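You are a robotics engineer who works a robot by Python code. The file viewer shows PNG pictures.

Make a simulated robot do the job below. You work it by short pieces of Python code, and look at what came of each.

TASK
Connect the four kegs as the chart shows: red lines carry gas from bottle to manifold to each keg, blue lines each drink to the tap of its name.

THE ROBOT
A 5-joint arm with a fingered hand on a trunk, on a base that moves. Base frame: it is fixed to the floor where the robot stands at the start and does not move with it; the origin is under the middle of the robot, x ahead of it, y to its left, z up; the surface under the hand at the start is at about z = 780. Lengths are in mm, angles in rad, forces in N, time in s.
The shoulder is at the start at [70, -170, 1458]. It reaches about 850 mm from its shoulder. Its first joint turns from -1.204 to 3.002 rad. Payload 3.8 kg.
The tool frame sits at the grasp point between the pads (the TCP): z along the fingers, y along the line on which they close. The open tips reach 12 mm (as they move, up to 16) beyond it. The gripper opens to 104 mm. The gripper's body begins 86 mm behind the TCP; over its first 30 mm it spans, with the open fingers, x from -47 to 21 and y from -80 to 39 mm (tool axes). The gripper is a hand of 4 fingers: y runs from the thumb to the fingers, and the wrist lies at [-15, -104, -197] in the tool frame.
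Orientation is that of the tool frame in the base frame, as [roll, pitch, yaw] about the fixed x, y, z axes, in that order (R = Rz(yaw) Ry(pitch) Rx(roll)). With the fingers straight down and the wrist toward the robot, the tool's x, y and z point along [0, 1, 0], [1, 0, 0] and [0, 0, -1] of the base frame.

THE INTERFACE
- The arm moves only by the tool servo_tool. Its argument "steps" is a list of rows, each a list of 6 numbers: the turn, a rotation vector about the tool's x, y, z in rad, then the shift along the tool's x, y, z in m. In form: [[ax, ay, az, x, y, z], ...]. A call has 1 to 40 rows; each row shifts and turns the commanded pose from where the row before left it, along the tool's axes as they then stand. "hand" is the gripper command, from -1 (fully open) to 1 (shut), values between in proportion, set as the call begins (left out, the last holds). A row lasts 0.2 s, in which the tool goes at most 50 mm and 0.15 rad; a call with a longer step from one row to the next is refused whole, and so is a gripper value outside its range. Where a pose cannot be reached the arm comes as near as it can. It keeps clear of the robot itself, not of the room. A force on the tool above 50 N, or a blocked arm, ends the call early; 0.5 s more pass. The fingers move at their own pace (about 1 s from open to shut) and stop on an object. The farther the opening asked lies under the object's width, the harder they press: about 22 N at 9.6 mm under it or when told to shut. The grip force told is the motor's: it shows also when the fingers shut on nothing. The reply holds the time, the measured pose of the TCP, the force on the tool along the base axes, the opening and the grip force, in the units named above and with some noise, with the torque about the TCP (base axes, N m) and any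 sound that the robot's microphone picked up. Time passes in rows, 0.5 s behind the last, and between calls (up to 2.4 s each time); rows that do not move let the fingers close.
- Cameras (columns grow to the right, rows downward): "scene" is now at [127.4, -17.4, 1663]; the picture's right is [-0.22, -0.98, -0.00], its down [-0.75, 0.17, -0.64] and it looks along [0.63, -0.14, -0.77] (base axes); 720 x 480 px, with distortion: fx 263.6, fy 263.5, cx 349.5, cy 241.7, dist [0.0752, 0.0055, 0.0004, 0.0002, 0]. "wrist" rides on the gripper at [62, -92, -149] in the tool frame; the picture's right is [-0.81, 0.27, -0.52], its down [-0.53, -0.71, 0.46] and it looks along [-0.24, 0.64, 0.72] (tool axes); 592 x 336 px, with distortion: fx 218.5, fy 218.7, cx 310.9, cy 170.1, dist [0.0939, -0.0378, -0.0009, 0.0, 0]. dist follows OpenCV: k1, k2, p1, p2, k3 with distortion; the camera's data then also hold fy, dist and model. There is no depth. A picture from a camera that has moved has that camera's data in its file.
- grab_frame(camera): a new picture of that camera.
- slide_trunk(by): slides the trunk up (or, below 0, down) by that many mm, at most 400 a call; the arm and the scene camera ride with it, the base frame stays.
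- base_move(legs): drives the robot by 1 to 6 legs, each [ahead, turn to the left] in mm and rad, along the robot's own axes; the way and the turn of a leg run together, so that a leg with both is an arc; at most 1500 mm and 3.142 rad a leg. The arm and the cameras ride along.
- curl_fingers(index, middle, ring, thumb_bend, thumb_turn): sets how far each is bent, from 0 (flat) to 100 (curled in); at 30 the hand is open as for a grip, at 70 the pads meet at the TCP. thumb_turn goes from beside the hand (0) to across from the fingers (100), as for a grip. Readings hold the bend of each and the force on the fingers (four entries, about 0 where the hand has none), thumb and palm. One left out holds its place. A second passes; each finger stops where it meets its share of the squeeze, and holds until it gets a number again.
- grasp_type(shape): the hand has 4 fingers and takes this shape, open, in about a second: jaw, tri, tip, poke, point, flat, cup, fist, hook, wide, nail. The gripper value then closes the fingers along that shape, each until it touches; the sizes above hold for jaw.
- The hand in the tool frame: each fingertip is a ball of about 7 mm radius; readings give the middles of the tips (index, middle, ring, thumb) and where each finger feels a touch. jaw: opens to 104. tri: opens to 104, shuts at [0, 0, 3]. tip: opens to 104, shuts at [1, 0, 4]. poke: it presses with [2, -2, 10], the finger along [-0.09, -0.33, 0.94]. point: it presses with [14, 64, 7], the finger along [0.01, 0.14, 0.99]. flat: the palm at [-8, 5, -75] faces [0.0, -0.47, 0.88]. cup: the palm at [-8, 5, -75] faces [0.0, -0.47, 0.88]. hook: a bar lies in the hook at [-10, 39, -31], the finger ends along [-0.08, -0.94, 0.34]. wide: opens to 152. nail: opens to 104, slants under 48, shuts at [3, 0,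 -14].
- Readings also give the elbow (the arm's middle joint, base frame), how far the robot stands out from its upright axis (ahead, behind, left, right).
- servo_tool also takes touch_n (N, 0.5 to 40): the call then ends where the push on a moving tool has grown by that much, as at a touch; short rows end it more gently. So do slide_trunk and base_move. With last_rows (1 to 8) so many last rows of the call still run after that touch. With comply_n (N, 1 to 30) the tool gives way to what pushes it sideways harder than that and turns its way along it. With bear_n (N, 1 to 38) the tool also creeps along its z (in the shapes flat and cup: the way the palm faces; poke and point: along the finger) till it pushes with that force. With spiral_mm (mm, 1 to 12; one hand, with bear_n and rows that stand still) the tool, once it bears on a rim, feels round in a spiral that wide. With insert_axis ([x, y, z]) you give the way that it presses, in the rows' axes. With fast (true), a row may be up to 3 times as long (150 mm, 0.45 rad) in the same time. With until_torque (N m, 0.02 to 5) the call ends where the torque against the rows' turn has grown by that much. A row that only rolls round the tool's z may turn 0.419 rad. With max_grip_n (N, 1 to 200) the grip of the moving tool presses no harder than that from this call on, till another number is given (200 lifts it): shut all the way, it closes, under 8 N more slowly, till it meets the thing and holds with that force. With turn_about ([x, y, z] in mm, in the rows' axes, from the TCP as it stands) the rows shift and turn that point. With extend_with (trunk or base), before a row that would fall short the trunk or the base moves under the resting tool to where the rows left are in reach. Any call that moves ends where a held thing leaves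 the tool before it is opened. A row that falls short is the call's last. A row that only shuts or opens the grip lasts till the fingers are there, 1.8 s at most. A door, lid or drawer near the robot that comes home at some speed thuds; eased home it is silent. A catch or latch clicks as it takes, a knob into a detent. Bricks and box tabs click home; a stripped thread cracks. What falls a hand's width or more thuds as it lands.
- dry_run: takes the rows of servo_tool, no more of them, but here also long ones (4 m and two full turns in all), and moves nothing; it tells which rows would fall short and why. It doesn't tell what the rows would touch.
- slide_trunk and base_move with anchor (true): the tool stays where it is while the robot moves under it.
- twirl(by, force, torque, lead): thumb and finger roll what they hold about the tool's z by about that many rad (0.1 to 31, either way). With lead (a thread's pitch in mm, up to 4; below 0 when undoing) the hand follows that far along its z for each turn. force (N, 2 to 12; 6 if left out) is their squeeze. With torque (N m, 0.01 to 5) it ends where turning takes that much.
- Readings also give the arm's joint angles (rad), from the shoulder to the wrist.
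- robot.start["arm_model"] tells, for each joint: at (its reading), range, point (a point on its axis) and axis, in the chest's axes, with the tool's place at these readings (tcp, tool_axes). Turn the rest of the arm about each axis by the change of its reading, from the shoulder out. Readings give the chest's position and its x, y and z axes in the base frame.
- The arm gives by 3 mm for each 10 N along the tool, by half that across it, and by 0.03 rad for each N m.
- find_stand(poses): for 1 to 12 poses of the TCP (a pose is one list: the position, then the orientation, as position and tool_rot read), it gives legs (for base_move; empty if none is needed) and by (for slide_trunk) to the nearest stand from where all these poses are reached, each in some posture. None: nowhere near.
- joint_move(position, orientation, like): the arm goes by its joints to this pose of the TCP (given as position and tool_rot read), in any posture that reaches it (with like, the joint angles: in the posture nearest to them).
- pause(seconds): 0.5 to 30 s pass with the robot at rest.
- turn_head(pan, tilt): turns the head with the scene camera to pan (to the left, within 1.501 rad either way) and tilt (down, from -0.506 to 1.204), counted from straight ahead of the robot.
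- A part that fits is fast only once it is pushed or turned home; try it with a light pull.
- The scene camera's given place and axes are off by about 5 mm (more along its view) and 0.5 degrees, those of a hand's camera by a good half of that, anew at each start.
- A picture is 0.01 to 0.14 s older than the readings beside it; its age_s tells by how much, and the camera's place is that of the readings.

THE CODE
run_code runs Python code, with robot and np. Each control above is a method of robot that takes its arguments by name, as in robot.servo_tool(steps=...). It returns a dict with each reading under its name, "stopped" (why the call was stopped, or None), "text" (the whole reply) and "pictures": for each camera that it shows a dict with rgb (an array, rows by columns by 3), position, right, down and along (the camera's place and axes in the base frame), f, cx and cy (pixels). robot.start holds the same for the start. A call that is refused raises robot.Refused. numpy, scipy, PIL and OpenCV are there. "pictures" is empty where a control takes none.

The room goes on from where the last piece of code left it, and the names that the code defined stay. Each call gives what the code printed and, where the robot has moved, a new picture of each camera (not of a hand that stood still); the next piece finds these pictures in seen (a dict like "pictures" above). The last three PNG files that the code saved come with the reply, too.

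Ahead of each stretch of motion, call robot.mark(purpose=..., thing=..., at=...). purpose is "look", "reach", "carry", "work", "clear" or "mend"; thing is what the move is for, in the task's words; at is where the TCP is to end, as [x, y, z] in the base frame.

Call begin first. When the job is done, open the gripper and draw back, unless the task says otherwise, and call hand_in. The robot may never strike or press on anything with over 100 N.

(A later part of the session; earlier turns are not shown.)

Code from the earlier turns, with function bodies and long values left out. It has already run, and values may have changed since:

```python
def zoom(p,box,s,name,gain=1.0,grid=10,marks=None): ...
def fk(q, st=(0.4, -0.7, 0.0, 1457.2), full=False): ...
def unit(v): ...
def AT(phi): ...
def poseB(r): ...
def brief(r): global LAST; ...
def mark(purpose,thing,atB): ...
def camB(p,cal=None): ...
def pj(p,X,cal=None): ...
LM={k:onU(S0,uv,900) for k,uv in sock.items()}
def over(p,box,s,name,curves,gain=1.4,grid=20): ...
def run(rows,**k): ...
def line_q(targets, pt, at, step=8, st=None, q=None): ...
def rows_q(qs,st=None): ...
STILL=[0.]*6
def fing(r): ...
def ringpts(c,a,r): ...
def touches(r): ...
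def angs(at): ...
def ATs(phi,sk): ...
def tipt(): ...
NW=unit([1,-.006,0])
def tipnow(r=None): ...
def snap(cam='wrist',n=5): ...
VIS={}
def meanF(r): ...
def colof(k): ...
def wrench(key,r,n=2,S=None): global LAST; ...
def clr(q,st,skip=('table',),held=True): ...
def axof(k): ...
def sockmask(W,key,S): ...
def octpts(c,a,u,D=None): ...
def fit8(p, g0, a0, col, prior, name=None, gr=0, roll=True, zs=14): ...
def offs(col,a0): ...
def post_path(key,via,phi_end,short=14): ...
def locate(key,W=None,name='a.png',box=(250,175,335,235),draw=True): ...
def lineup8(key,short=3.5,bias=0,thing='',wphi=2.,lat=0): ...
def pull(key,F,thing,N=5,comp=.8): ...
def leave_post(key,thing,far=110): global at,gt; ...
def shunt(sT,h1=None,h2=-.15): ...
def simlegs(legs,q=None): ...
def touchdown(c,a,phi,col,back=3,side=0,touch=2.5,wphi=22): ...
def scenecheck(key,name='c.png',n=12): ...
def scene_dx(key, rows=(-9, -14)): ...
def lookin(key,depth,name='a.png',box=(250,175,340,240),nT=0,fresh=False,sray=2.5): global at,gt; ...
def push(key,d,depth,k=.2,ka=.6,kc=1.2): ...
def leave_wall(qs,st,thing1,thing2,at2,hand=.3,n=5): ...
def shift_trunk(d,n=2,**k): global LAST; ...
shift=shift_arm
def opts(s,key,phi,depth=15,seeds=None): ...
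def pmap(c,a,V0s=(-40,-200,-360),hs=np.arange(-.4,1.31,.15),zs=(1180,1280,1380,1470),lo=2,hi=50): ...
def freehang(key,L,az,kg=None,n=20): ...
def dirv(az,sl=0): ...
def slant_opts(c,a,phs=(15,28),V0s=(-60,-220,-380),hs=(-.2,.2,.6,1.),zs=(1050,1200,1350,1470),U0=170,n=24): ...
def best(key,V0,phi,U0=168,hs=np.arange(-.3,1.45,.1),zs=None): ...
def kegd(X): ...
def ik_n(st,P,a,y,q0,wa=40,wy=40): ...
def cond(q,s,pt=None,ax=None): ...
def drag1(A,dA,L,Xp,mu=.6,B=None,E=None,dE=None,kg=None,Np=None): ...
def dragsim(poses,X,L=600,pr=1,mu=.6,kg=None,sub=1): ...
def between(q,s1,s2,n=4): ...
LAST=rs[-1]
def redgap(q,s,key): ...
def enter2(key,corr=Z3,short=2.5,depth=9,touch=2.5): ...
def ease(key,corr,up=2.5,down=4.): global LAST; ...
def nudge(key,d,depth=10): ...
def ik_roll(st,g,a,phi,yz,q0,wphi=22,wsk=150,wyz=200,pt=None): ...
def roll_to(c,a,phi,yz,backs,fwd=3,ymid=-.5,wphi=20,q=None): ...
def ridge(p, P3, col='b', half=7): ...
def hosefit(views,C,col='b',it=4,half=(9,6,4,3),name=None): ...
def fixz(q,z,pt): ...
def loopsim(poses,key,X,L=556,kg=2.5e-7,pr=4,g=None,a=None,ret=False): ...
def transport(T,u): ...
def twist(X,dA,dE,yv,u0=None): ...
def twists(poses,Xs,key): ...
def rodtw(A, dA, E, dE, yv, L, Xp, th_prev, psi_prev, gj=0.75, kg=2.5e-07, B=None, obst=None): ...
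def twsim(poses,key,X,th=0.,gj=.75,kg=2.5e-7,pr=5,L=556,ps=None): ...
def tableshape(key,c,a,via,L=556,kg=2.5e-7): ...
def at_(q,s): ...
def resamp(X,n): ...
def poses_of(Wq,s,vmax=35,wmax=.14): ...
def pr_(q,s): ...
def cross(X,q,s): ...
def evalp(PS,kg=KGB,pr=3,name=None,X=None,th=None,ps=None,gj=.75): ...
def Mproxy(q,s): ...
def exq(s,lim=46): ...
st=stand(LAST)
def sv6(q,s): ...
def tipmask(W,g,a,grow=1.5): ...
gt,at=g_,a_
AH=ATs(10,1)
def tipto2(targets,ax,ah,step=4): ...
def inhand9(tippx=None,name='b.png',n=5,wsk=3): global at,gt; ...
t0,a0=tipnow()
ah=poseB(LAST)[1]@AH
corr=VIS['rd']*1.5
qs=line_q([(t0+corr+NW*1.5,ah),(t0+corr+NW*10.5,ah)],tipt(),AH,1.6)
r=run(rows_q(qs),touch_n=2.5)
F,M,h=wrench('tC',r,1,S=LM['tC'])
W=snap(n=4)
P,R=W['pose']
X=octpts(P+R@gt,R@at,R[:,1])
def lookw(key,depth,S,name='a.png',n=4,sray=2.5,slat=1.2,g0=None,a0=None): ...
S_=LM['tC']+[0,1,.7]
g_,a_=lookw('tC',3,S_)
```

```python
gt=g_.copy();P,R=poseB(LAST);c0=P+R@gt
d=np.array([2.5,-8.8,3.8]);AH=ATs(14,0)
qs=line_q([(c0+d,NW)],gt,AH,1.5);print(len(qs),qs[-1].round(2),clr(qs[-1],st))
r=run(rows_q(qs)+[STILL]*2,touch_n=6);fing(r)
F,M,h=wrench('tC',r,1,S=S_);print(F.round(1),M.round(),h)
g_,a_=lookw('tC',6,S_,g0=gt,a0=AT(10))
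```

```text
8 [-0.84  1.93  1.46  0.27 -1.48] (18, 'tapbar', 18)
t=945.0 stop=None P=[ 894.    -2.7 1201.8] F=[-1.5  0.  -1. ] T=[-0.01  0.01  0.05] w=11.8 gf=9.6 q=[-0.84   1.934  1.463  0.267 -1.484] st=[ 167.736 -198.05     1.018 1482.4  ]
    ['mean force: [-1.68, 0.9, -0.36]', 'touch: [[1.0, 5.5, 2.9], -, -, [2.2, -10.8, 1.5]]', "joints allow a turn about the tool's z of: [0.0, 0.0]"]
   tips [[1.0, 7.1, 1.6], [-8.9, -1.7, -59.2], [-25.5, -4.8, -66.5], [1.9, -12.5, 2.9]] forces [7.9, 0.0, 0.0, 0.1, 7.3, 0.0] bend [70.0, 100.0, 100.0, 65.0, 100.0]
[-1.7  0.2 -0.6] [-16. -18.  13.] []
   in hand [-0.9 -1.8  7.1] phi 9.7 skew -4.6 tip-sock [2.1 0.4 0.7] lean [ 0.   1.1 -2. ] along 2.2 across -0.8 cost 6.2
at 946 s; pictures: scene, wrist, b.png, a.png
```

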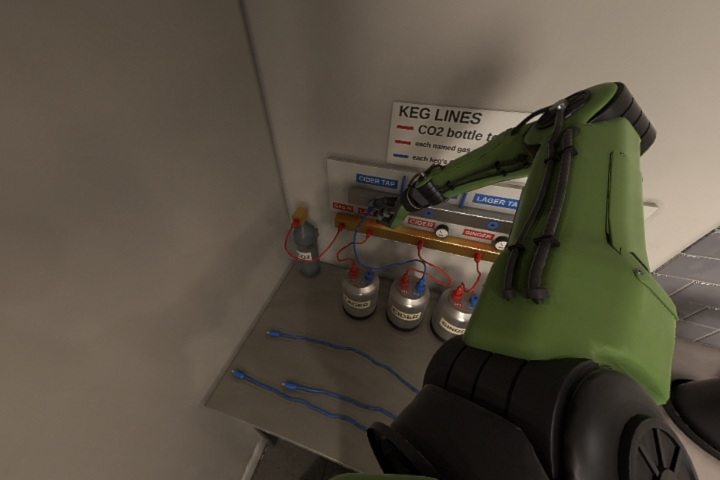

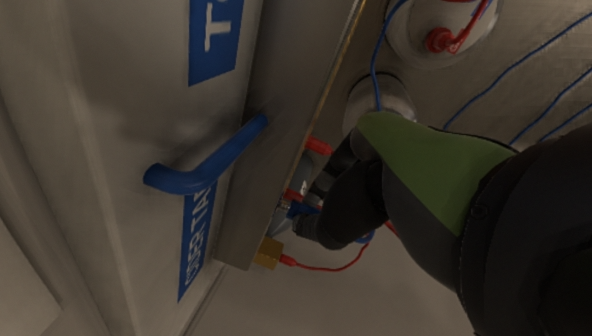

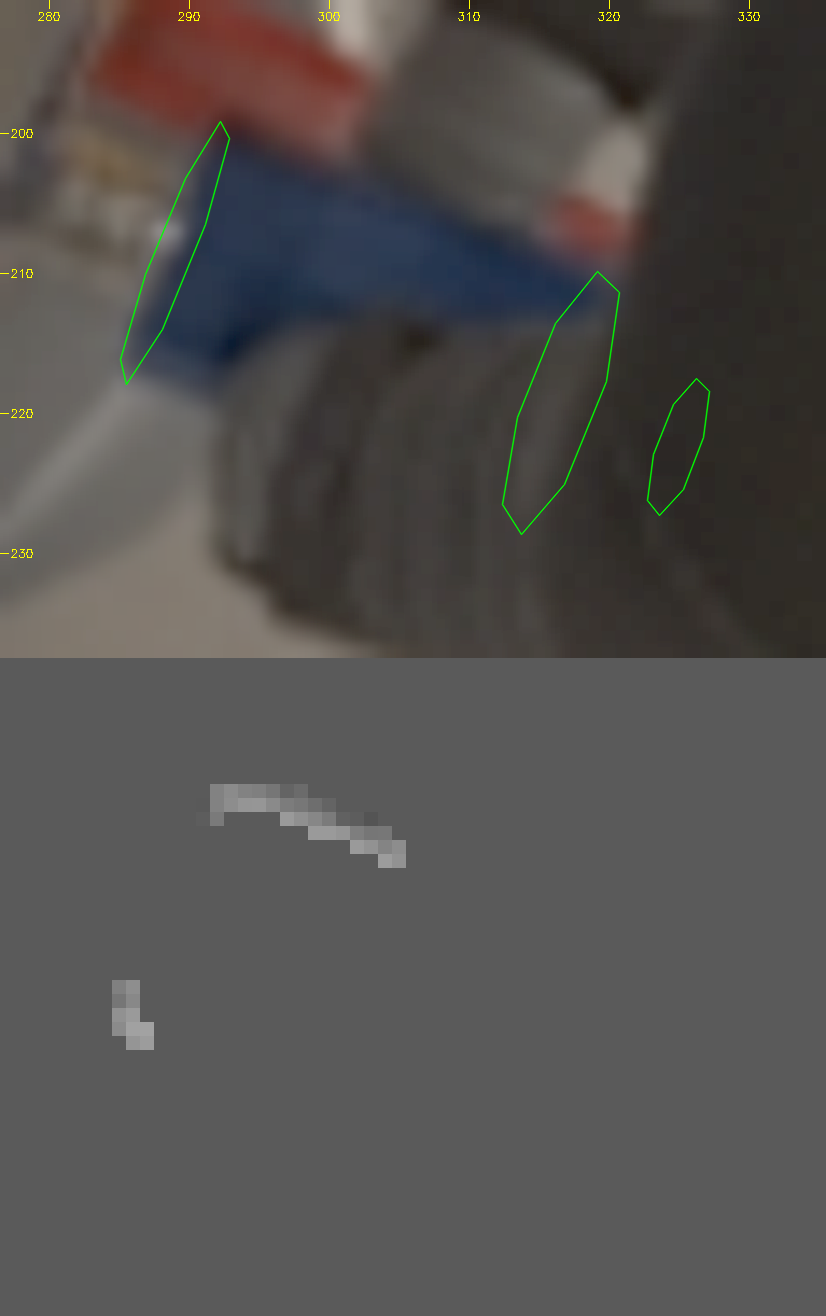

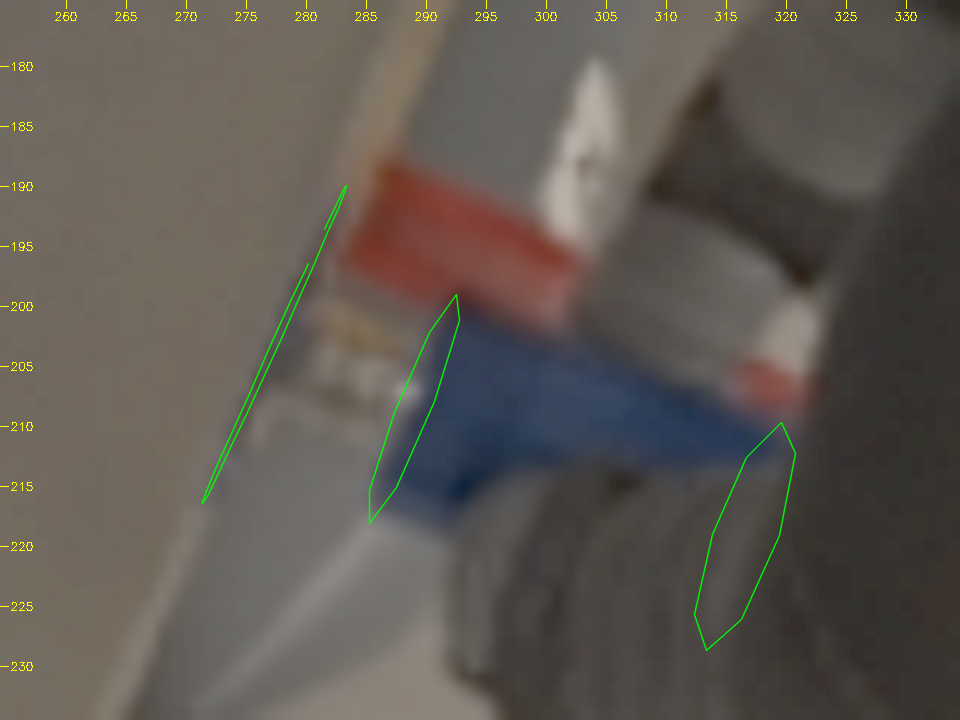

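```python
fing(LAST);print(touches(LAST),LAST['grip_width'])
r=robot.pause(seconds=.5);brief(r);fing(r)
W=snap(n=3);zoom(W,(255,170,345,240),12,'a.png',2.,5)
S=snap('scene',6);uv=pj(S,LM['tC']);zoom(S,(uv[0]-25,uv[1]-15,uv[0]+25,uv[1]+30),20,'b.png',1.8,5);
```

```text
tips [[1.0, 8.8, 2.7], [-8.9, -1.7, -59.2], [-25.5, -4.8, -66.5], [1.9, -12.5, 2.9]] forces [7.5, 0.1, 0.0, 0.0, 6.8, 0.0] bend [70.0, 100.0, 100.0, 65.0, 100.0]
[array([0.8, 5.8, 3.6]), None, None, array([  1.9, -10.7,   2. ])] 11.4
t=947.0 stop=None P=[ 894.3   -2.5 1201.9] F=[-0.3 -0.2 -0.9] T=[-0.05 -0.03 -0.03] w=9.9 gf=9.6 q=[-0.841  1.934  1.461  0.269 -1.484] st=[ 167.71  -197.851    1.018 1482.4  ]
    ['mean force: [-0.81, -0.4, -0.67]', 'touch: [[0.9, 5.0, 3.4], -, -, [2.2, -10.3, 1.7]]']
   tips [[1.0, 8.8, 2.7], [-8.9, -1.7, -59.2], [-25.5, -4.8, -66.5], [1.8, -13.4, 1.7]] forces [7.4, 0.0, 0.0, 0.0, 6.9, 0.1] bend [69.0, 100.0, 100.0, 65.0, 100.0]
at 947 s; pictures: scene, wrist, a.png, b.png
```

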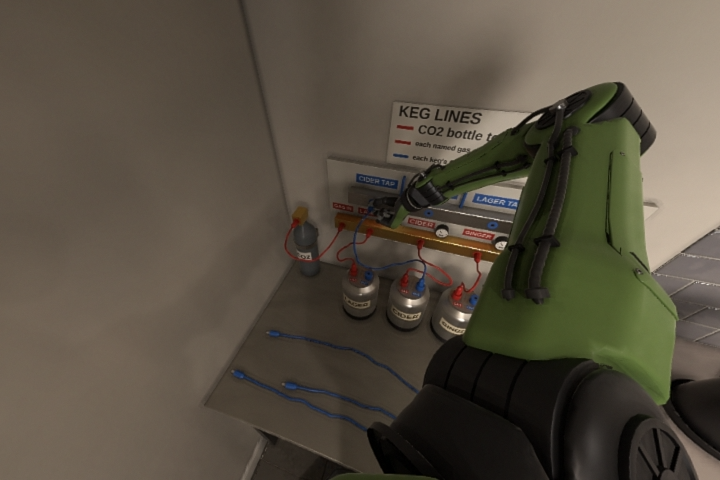

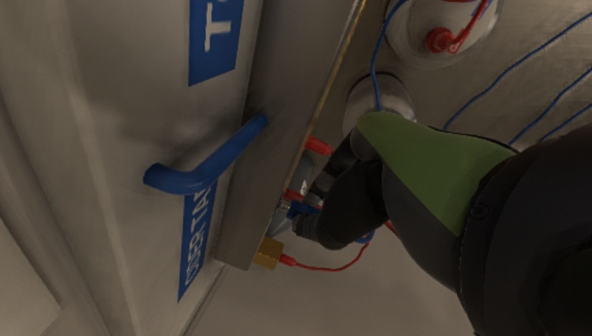

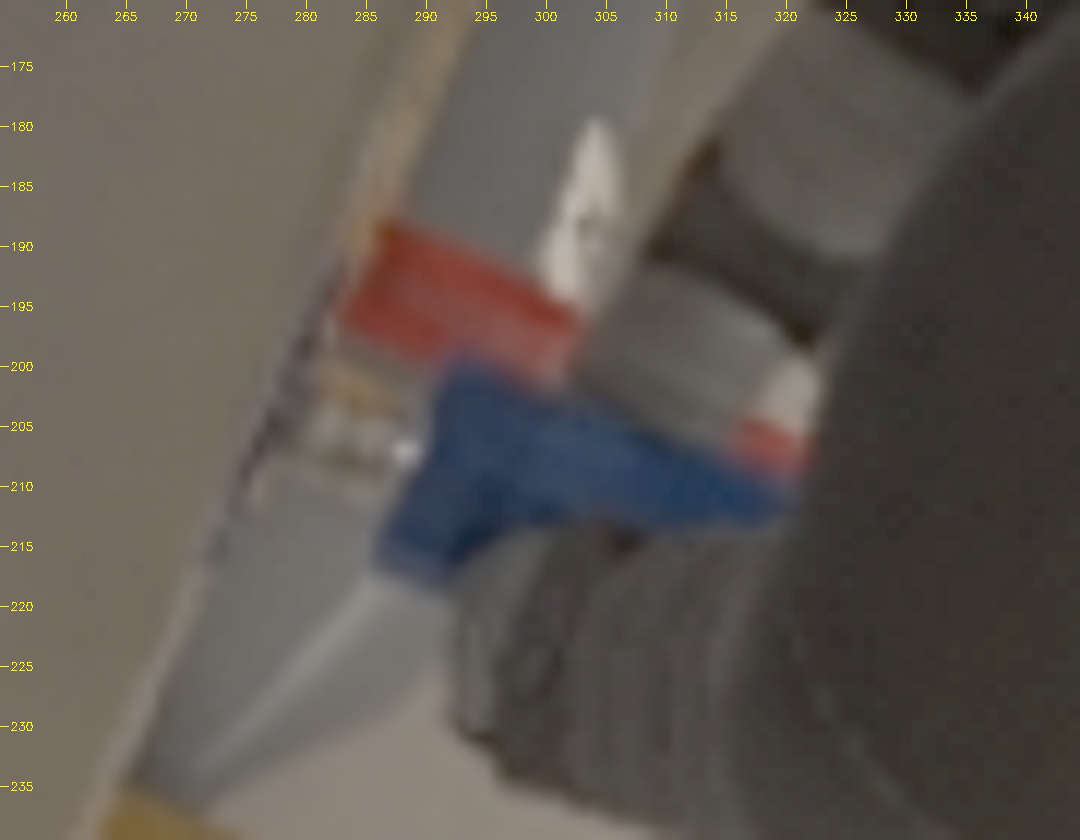

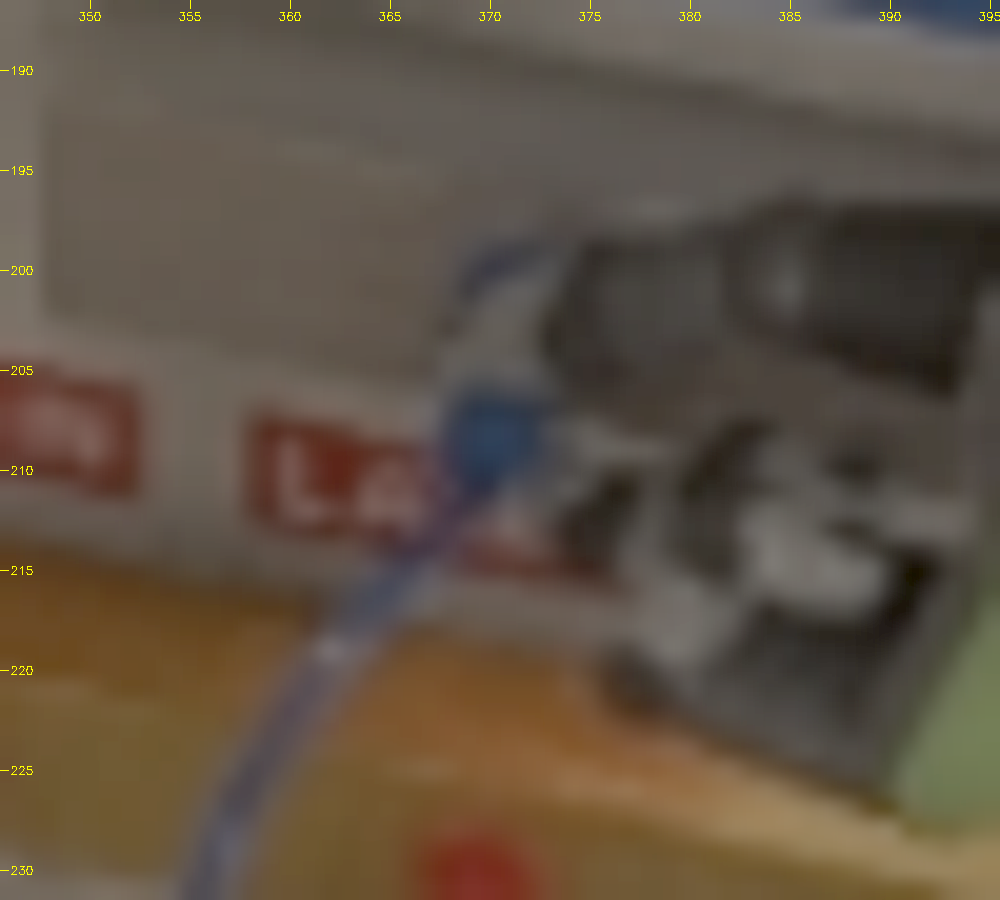

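```python
gt,at=g_.copy(),ATs(11,-2)
r=shift(np.array([4.5,0,1.5]),4);F,M,h=wrench('tC',r,1,S=S_);print(F.round(1),M.round(),h,r['stopped']);fing(LAST);print(touches(LAST))
g_,a_=lookw('tC',6,S_)
```

```text
[ 0.9 -0.5 -0.1] [-44. -13.   2.] [] None
   tips [[1.6, 8.8, 2.5], [-8.9, -1.7, -59.2], [-25.5, -4.8, -66.5], [0.8, -13.6, 2.6]] forces [7.6, 0.1, 0.0, 0.1, 7.5, 0.1] bend [70.0, 100.0, 100.0, 66.0, 100.0]
[array([2. , 5. , 3.3]), None, None, array([  0.8, -11.2,   2. ])]
   in hand [-2.8 -2.3  6.8] phi 5.8 skew 0.7 tip-sock [ 4.5 -1.6  1.3] lean [ 0.   3.  -0.5] along 2.5 across 1.7 cost 11.0
at 950 s; pictures: scene, wrist, b.png, a.png
```

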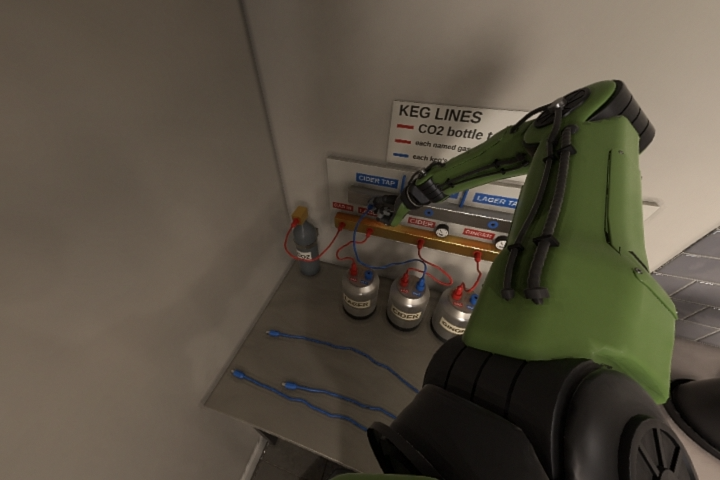

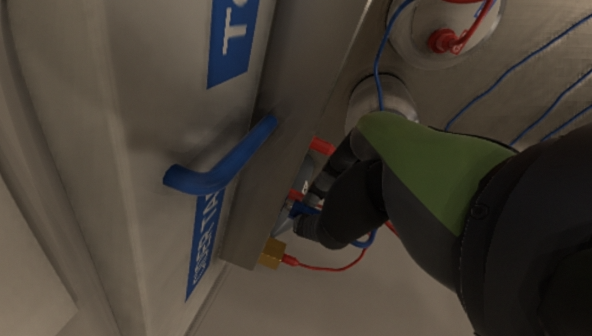

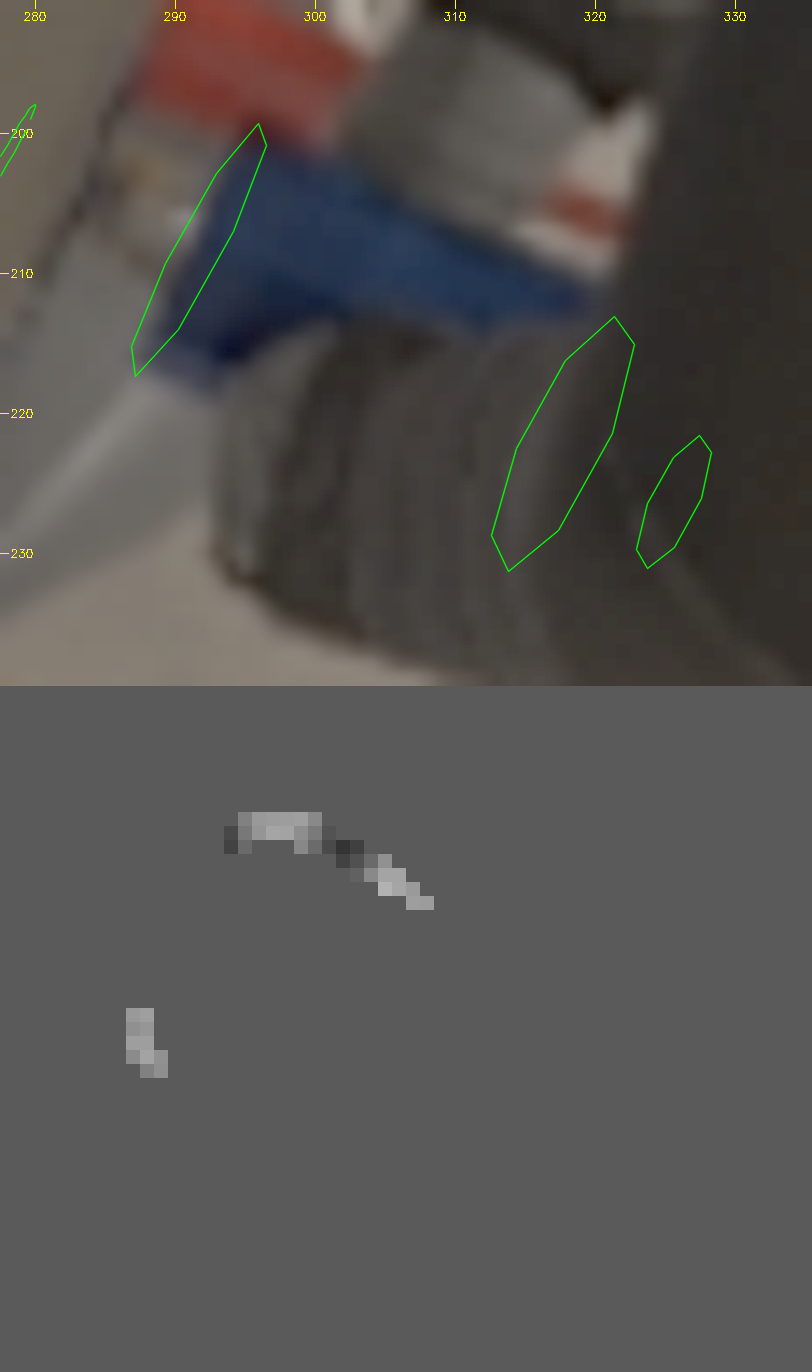

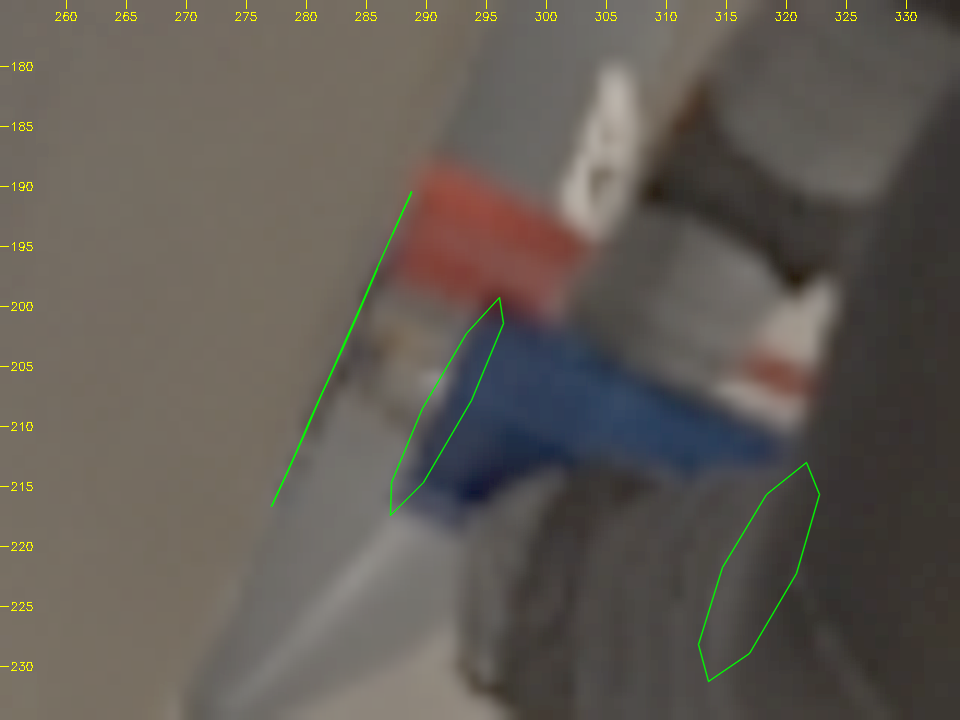

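```python
P,R=poseB(LAST);c0=P+R@g_
gN=np.array([0.3,-1.6,4.3]);AH=ATs(21,0)
qs=line_q([(c0+[0,-.5,.3],NW)],gN,AH,1.3);print(len(qs),qs[-1].round(2),clr(qs[-1],st),(fk(qs[-1],st)[0]-fk(qs[0],st)[0]).round(1))
mark('mend','the blue CIDER plug in the CIDER tap',fk(qs[-1],st)[0])
r=run([STILL]+rows_q(qs),hand=.67);fing(r)
g_,a_=lookw('tC',6,S_,g0=gN,a0=AT(15),n=3)
```

```text
4 [-0.81  1.91  1.56  0.09 -1.42] (20, 'tapbar', 18) [-2.9  3.  -0. ]
t=951.3 stop=None P=[ 895.4    1.  1201.8] F=[ 0.6 -0.  -0.5] T=[-0.    0.02  0.  ] w=17.0 gf=0.1 q=[-0.813  1.913  1.552  0.094 -1.415] st=[ 167.176 -197.617    1.018 1482.8  ]
    ['touch: [[0.9, 8.8, 4.1], -, -, -]', "joints allow a turn about the tool's z of: [0.0, 0.0]"]
   tips [[0.9, 11.9, 2.8], [-8.2, -2.2, -57.6], [-25.5, -4.8, -66.5], [0.6, -15.9, 2.7]] forces [0.8, 0.1, 0.1, 0.0, 0.0, 0.0] bend [66.0, 100.0, 100.0, 63.0, 100.0]
   in hand [ 0.1 -1.5  5.1] phi 16.0 skew 5.1 tip-sock [ 4.5 -0.6 -1.1] lean [0.  2.1 1.4] along 0.7 across 2.5 cost 13.0
at 952 s; pictures: scene, wrist, b.png, a.png
```

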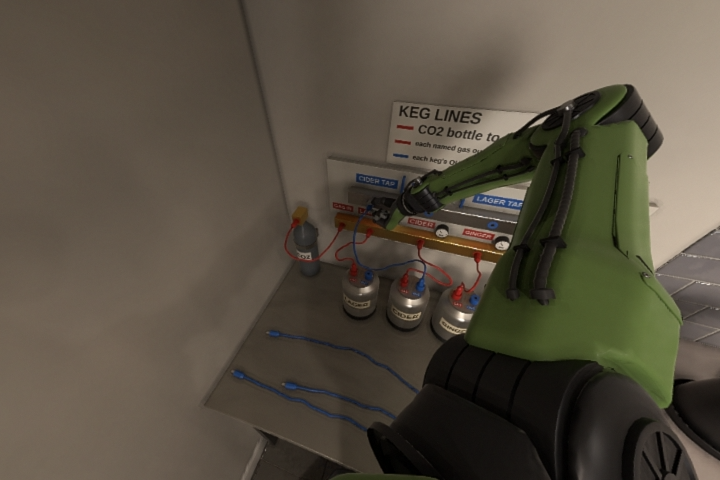

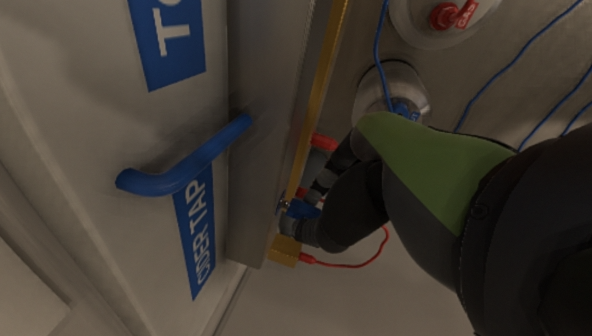

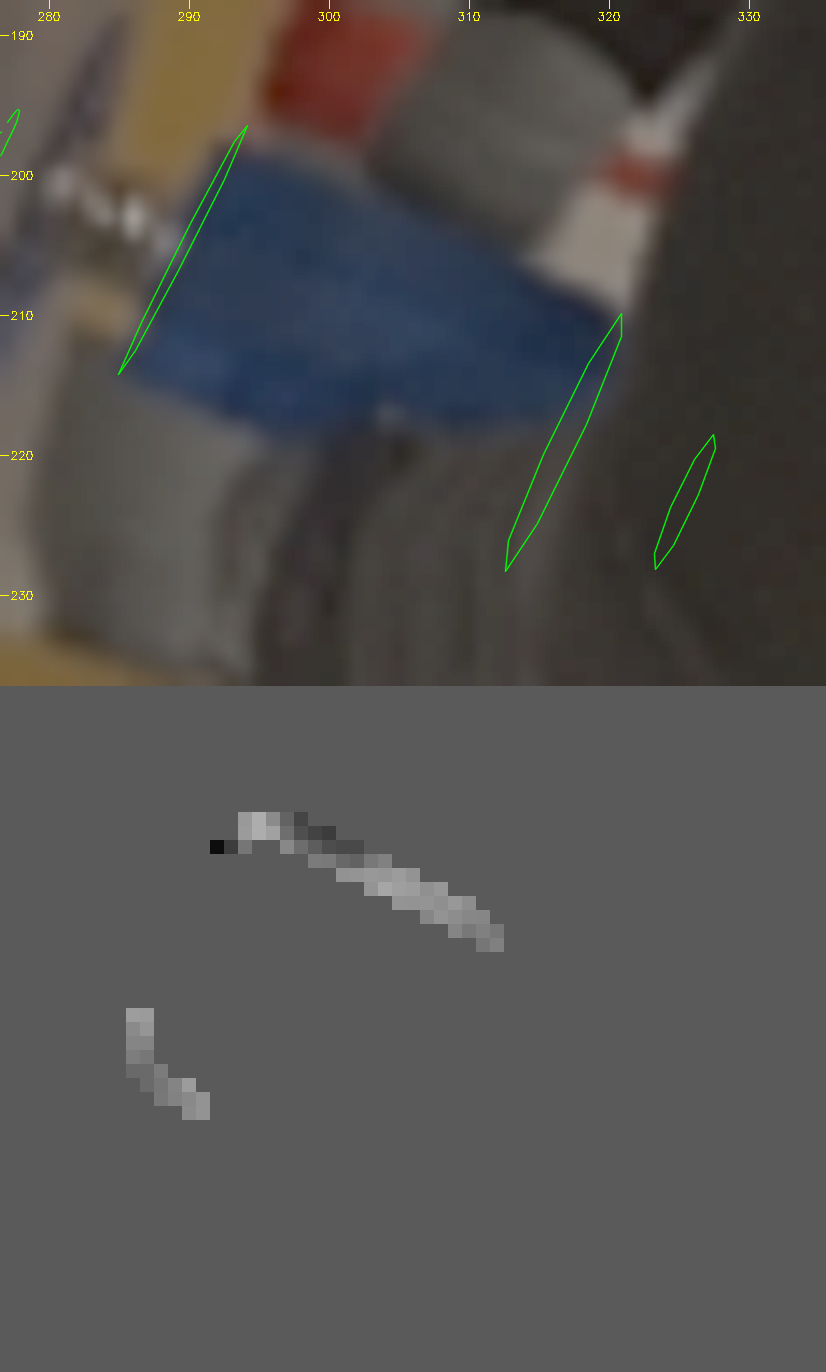

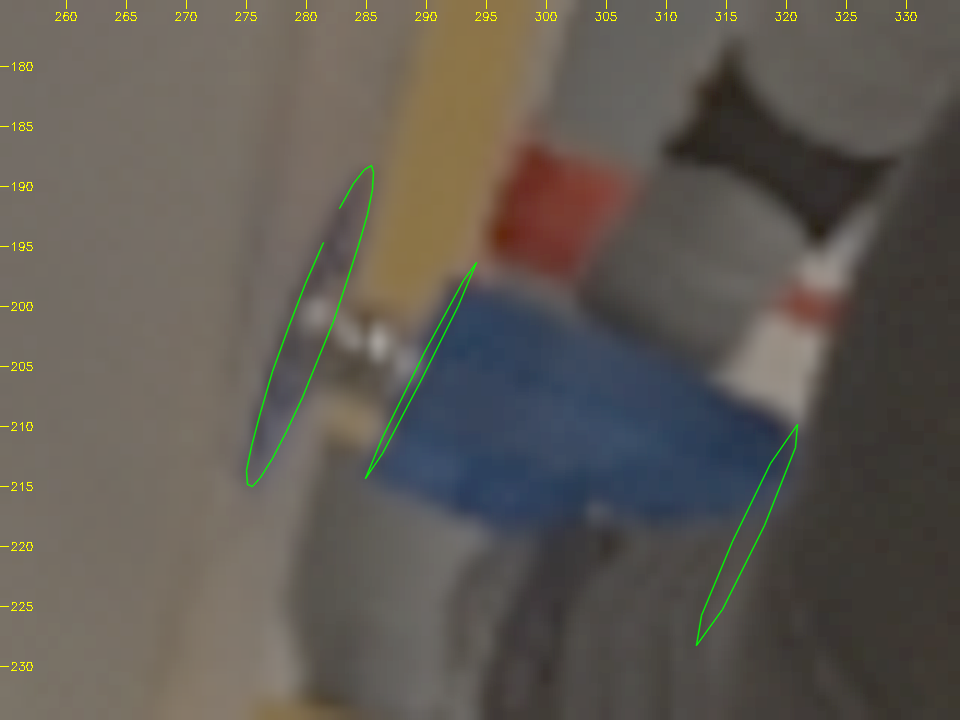

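```python
r=run([[0,0,0,0,0,.0006]]+[STILL]*4,hand=1);fing(r);print(meanF(r))
g_,a_=lookw('tC',5.5,S_,g0=g_,a0=ATs(17,2),n=3)
```

```text
t=953.9 stop=None P=[ 895.6    1.1 1203.4] F=[-1.   0.2 -0.3] T=[ 0.04  0.03 -0.01] w=12.4 gf=22.0 q=[-0.813  1.915  1.552  0.098 -1.415] st=[ 167.014 -197.134    1.018 1482.8  ]
    ['mean force: [0.21, 0.16, 0.19]', 'touch: [[1.3, 10.2, 2.7], -, -, [-0.1, -5.6, 2.7]]', "joints allow a turn about the tool's z of: [0.0, 0.0]"]
   tips [[1.3, 12.4, 4.2], [-8.8, -2.3, -58.7], [-24.8, -5.6, -65.2], [0.2, -9.9, 1.7]] forces [19.9, 0.0, 0.0, 0.0, 18.8, 0.1] bend [66.0, 100.0, 100.0, 67.0, 100.0]
[0.188 0.185 0.19 ]
   in hand [0.4 2.1 4.9] phi 15.7 skew -6.2 tip-sock [3.9 1.9 1.2] lean [ 0.   1.4 -2.6] along 2.8 across -1.0 cost 19.6
at 954 s; pictures: scene, wrist, b.png, a.png
```

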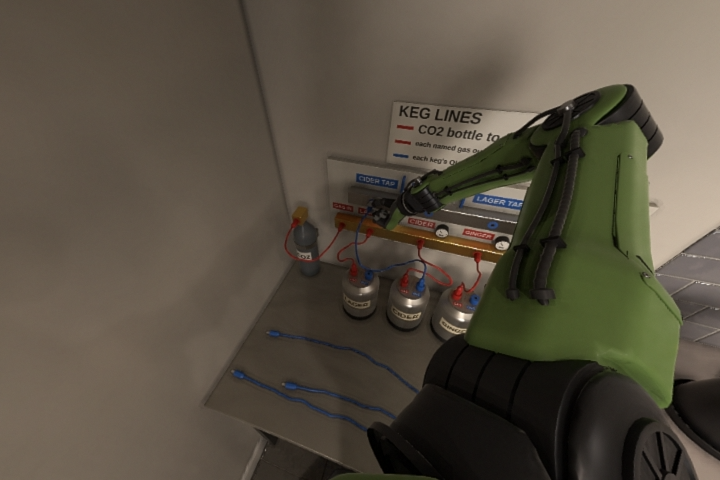

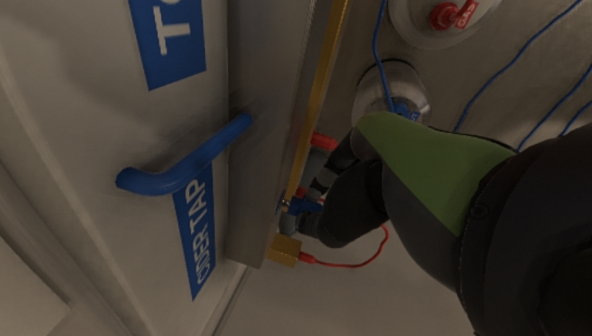

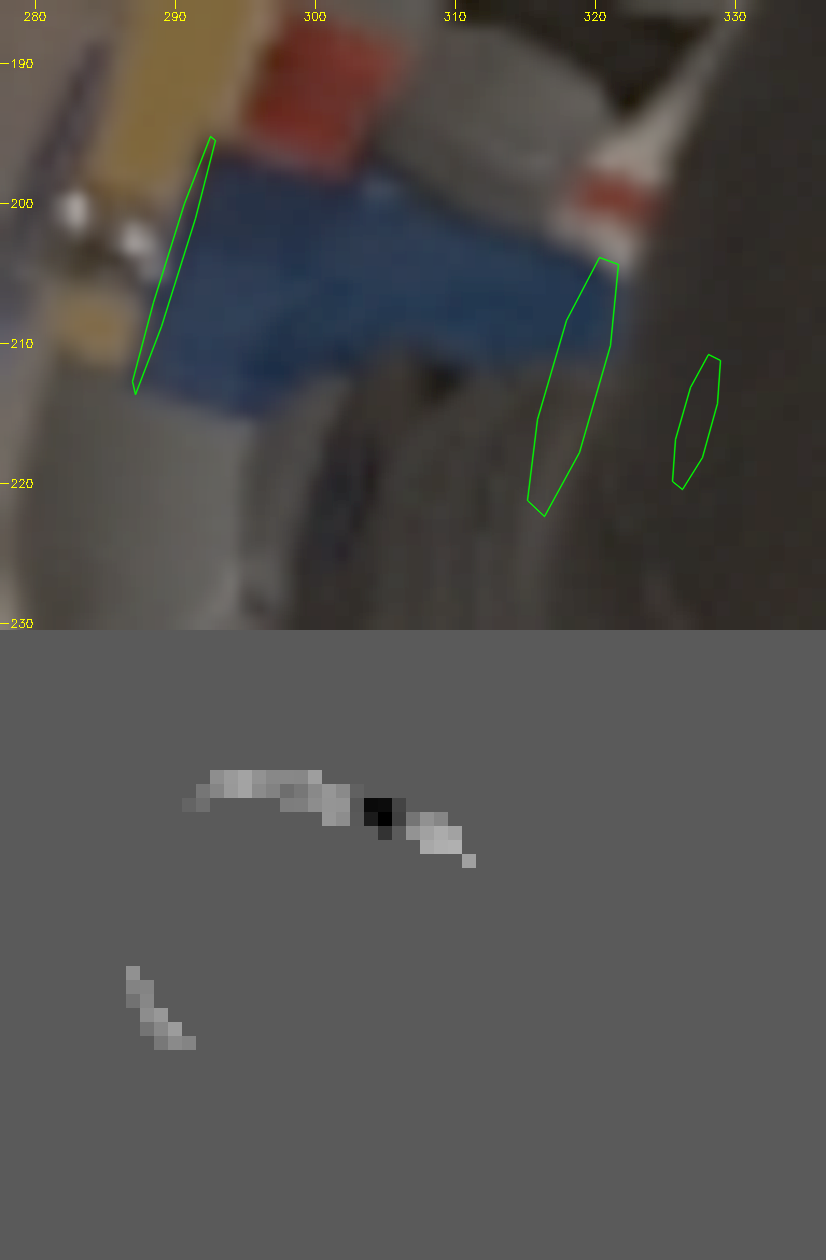

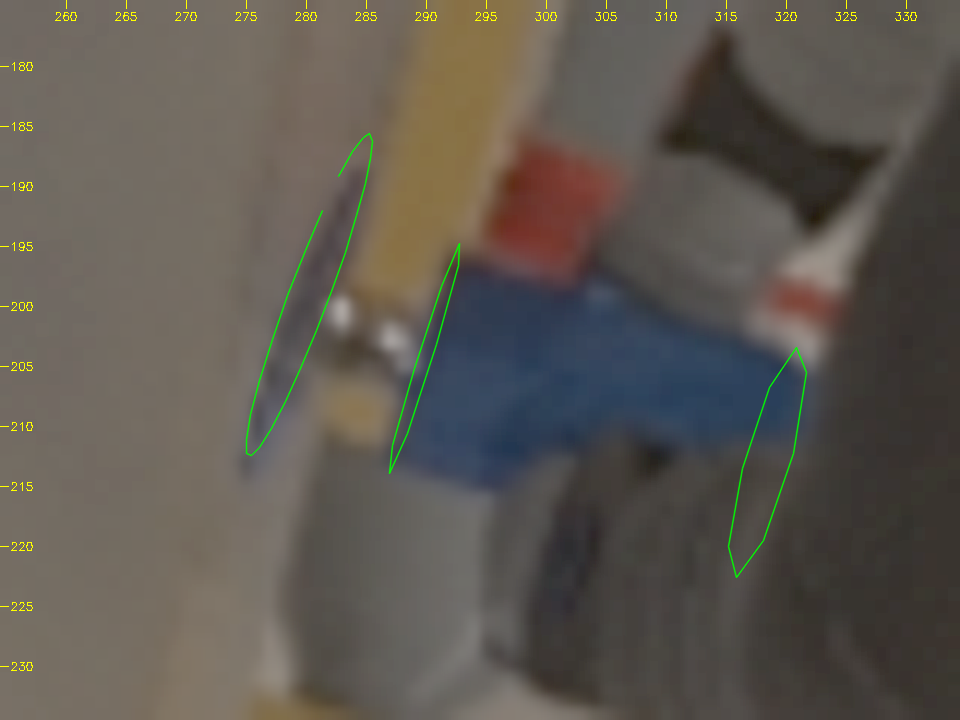

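```python
gt,at=g_.copy(),ATs(19,-2)
mark('work','the blue CIDER plug into the CIDER tap',poseB(LAST)[0]+NW*14)
def pushw(key,d,depth,S):
    r=shift(np.array(d,float),3);F,M,h=wrench(key,r,1,S=S);print('  cmd',np.round(d,1),'F',F.round(1),'M',M.round(),h,LAST['fingertips'][0],LAST['fingertips'][3],LAST['finger forces'],r['stopped'])
    g_,a_=lookw(key,depth,S,n=3);return F,M,bool(h)
F,M,h=pushw('tC',[6,-1,1.6],8,S_)
```

```text
cmd [ 6.  -1.   1.6] F [-6.8  0.1 -0.4] M [  7.  63. -11.] [] [1.5, 13.5, 4.6] [-0.4, -10.0, 1.9] [20.3, 0.1, 0.0, 0.1, 18.4, 0.0] None
   in hand [-0.9  2.8  5.3] phi 23.4 skew -1.6 tip-sock [ 5.   1.6 -1. ] lean [-0.  -0.8 -0.2] along -0.5 across -0.7 cost 21.0
at 956 s; pictures: scene, wrist, b.png, a.png
```

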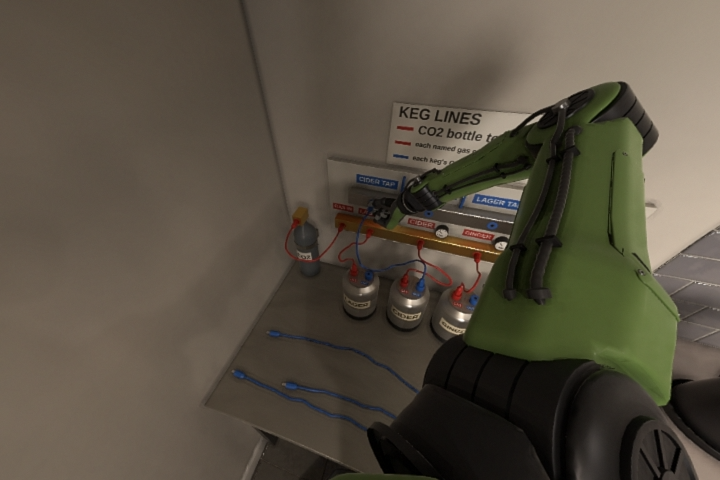

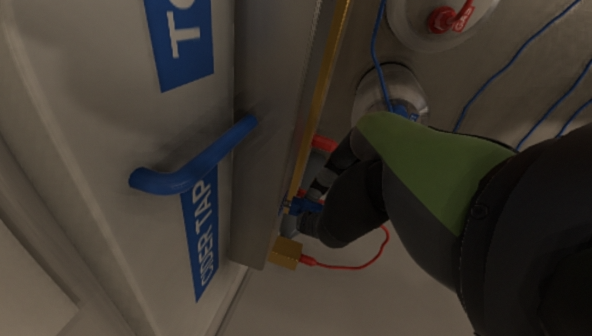

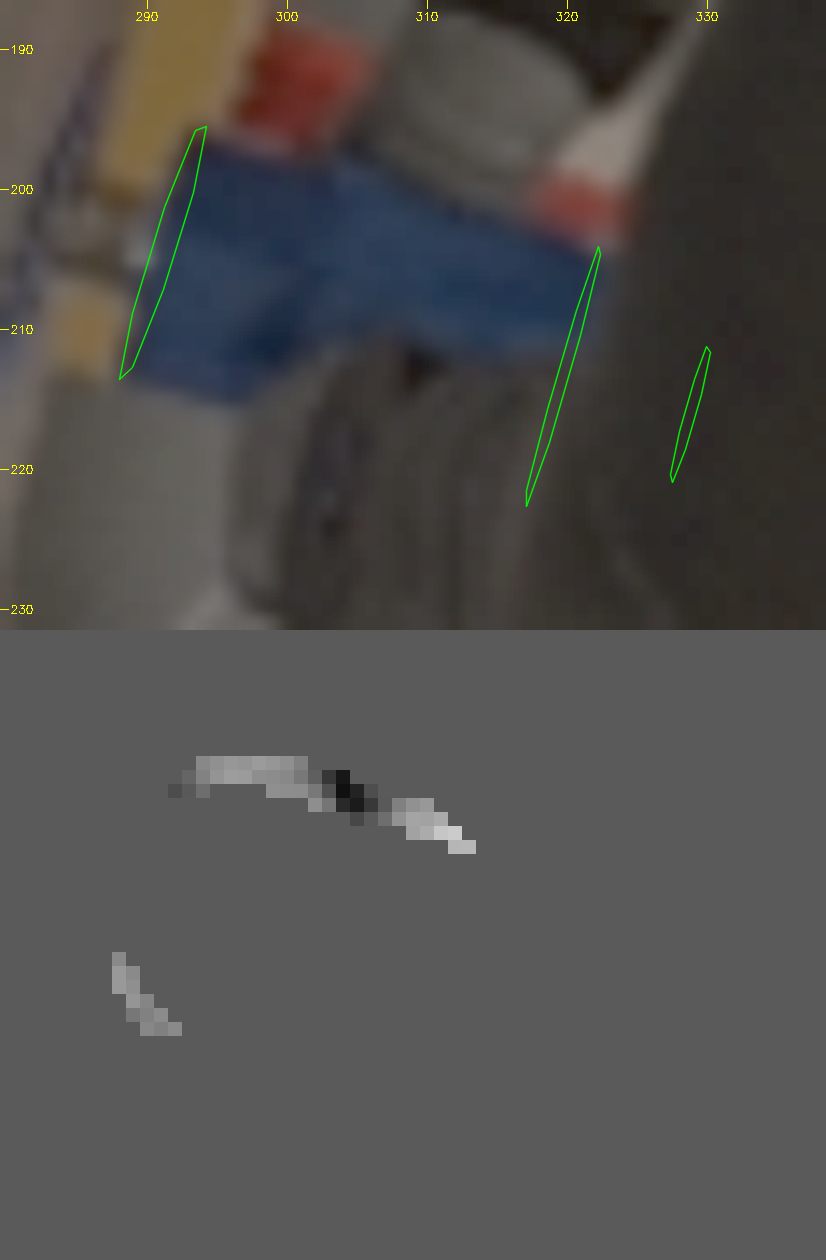

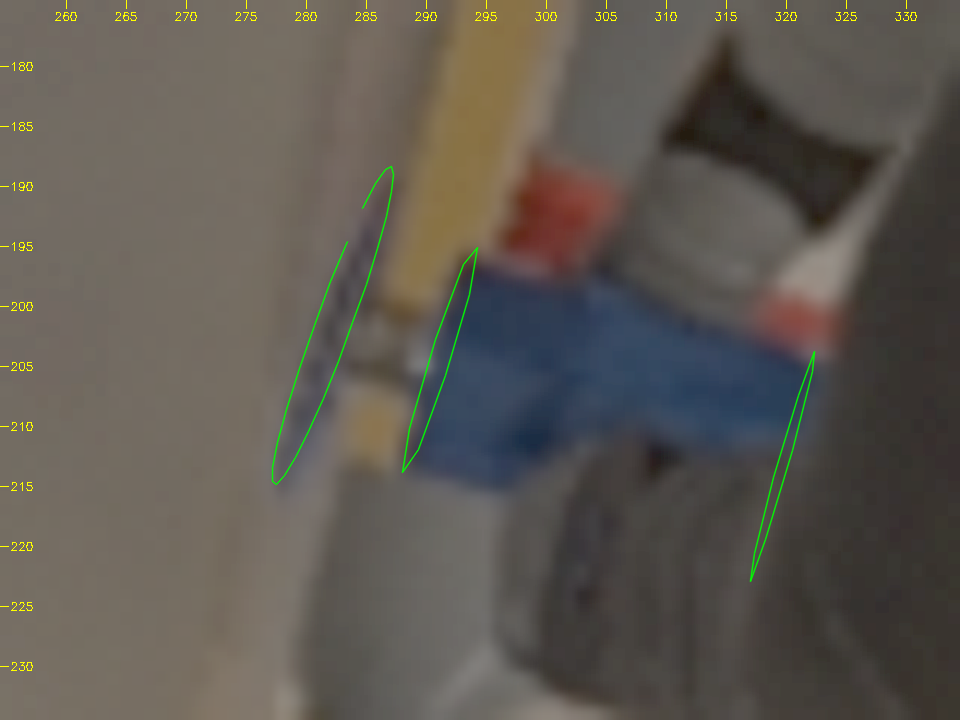

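```python
F,M,h=pushw('tC',[5.5,.3,2.0],8,S_)
```

```text
cmd [5.5 0.3 2. ] F [-11.4  -0.8  -2.9] M [-12.   5.  29.] [] [0.3, 13.7, 4.3] [-0.4, -10.0, 1.9] [21.3, 0.1, 0.0, 0.0, 18.6, 0.1] None
   in hand [-2.3  2.5  4.8] phi 22.9 skew 3.9 tip-sock [ 7.5  1.2 -2.4] lean [-0.  -0.3  1.5] along -1.3 across 0.9 cost 6.1
at 958 s; pictures: scene, wrist, b.png, a.png
```

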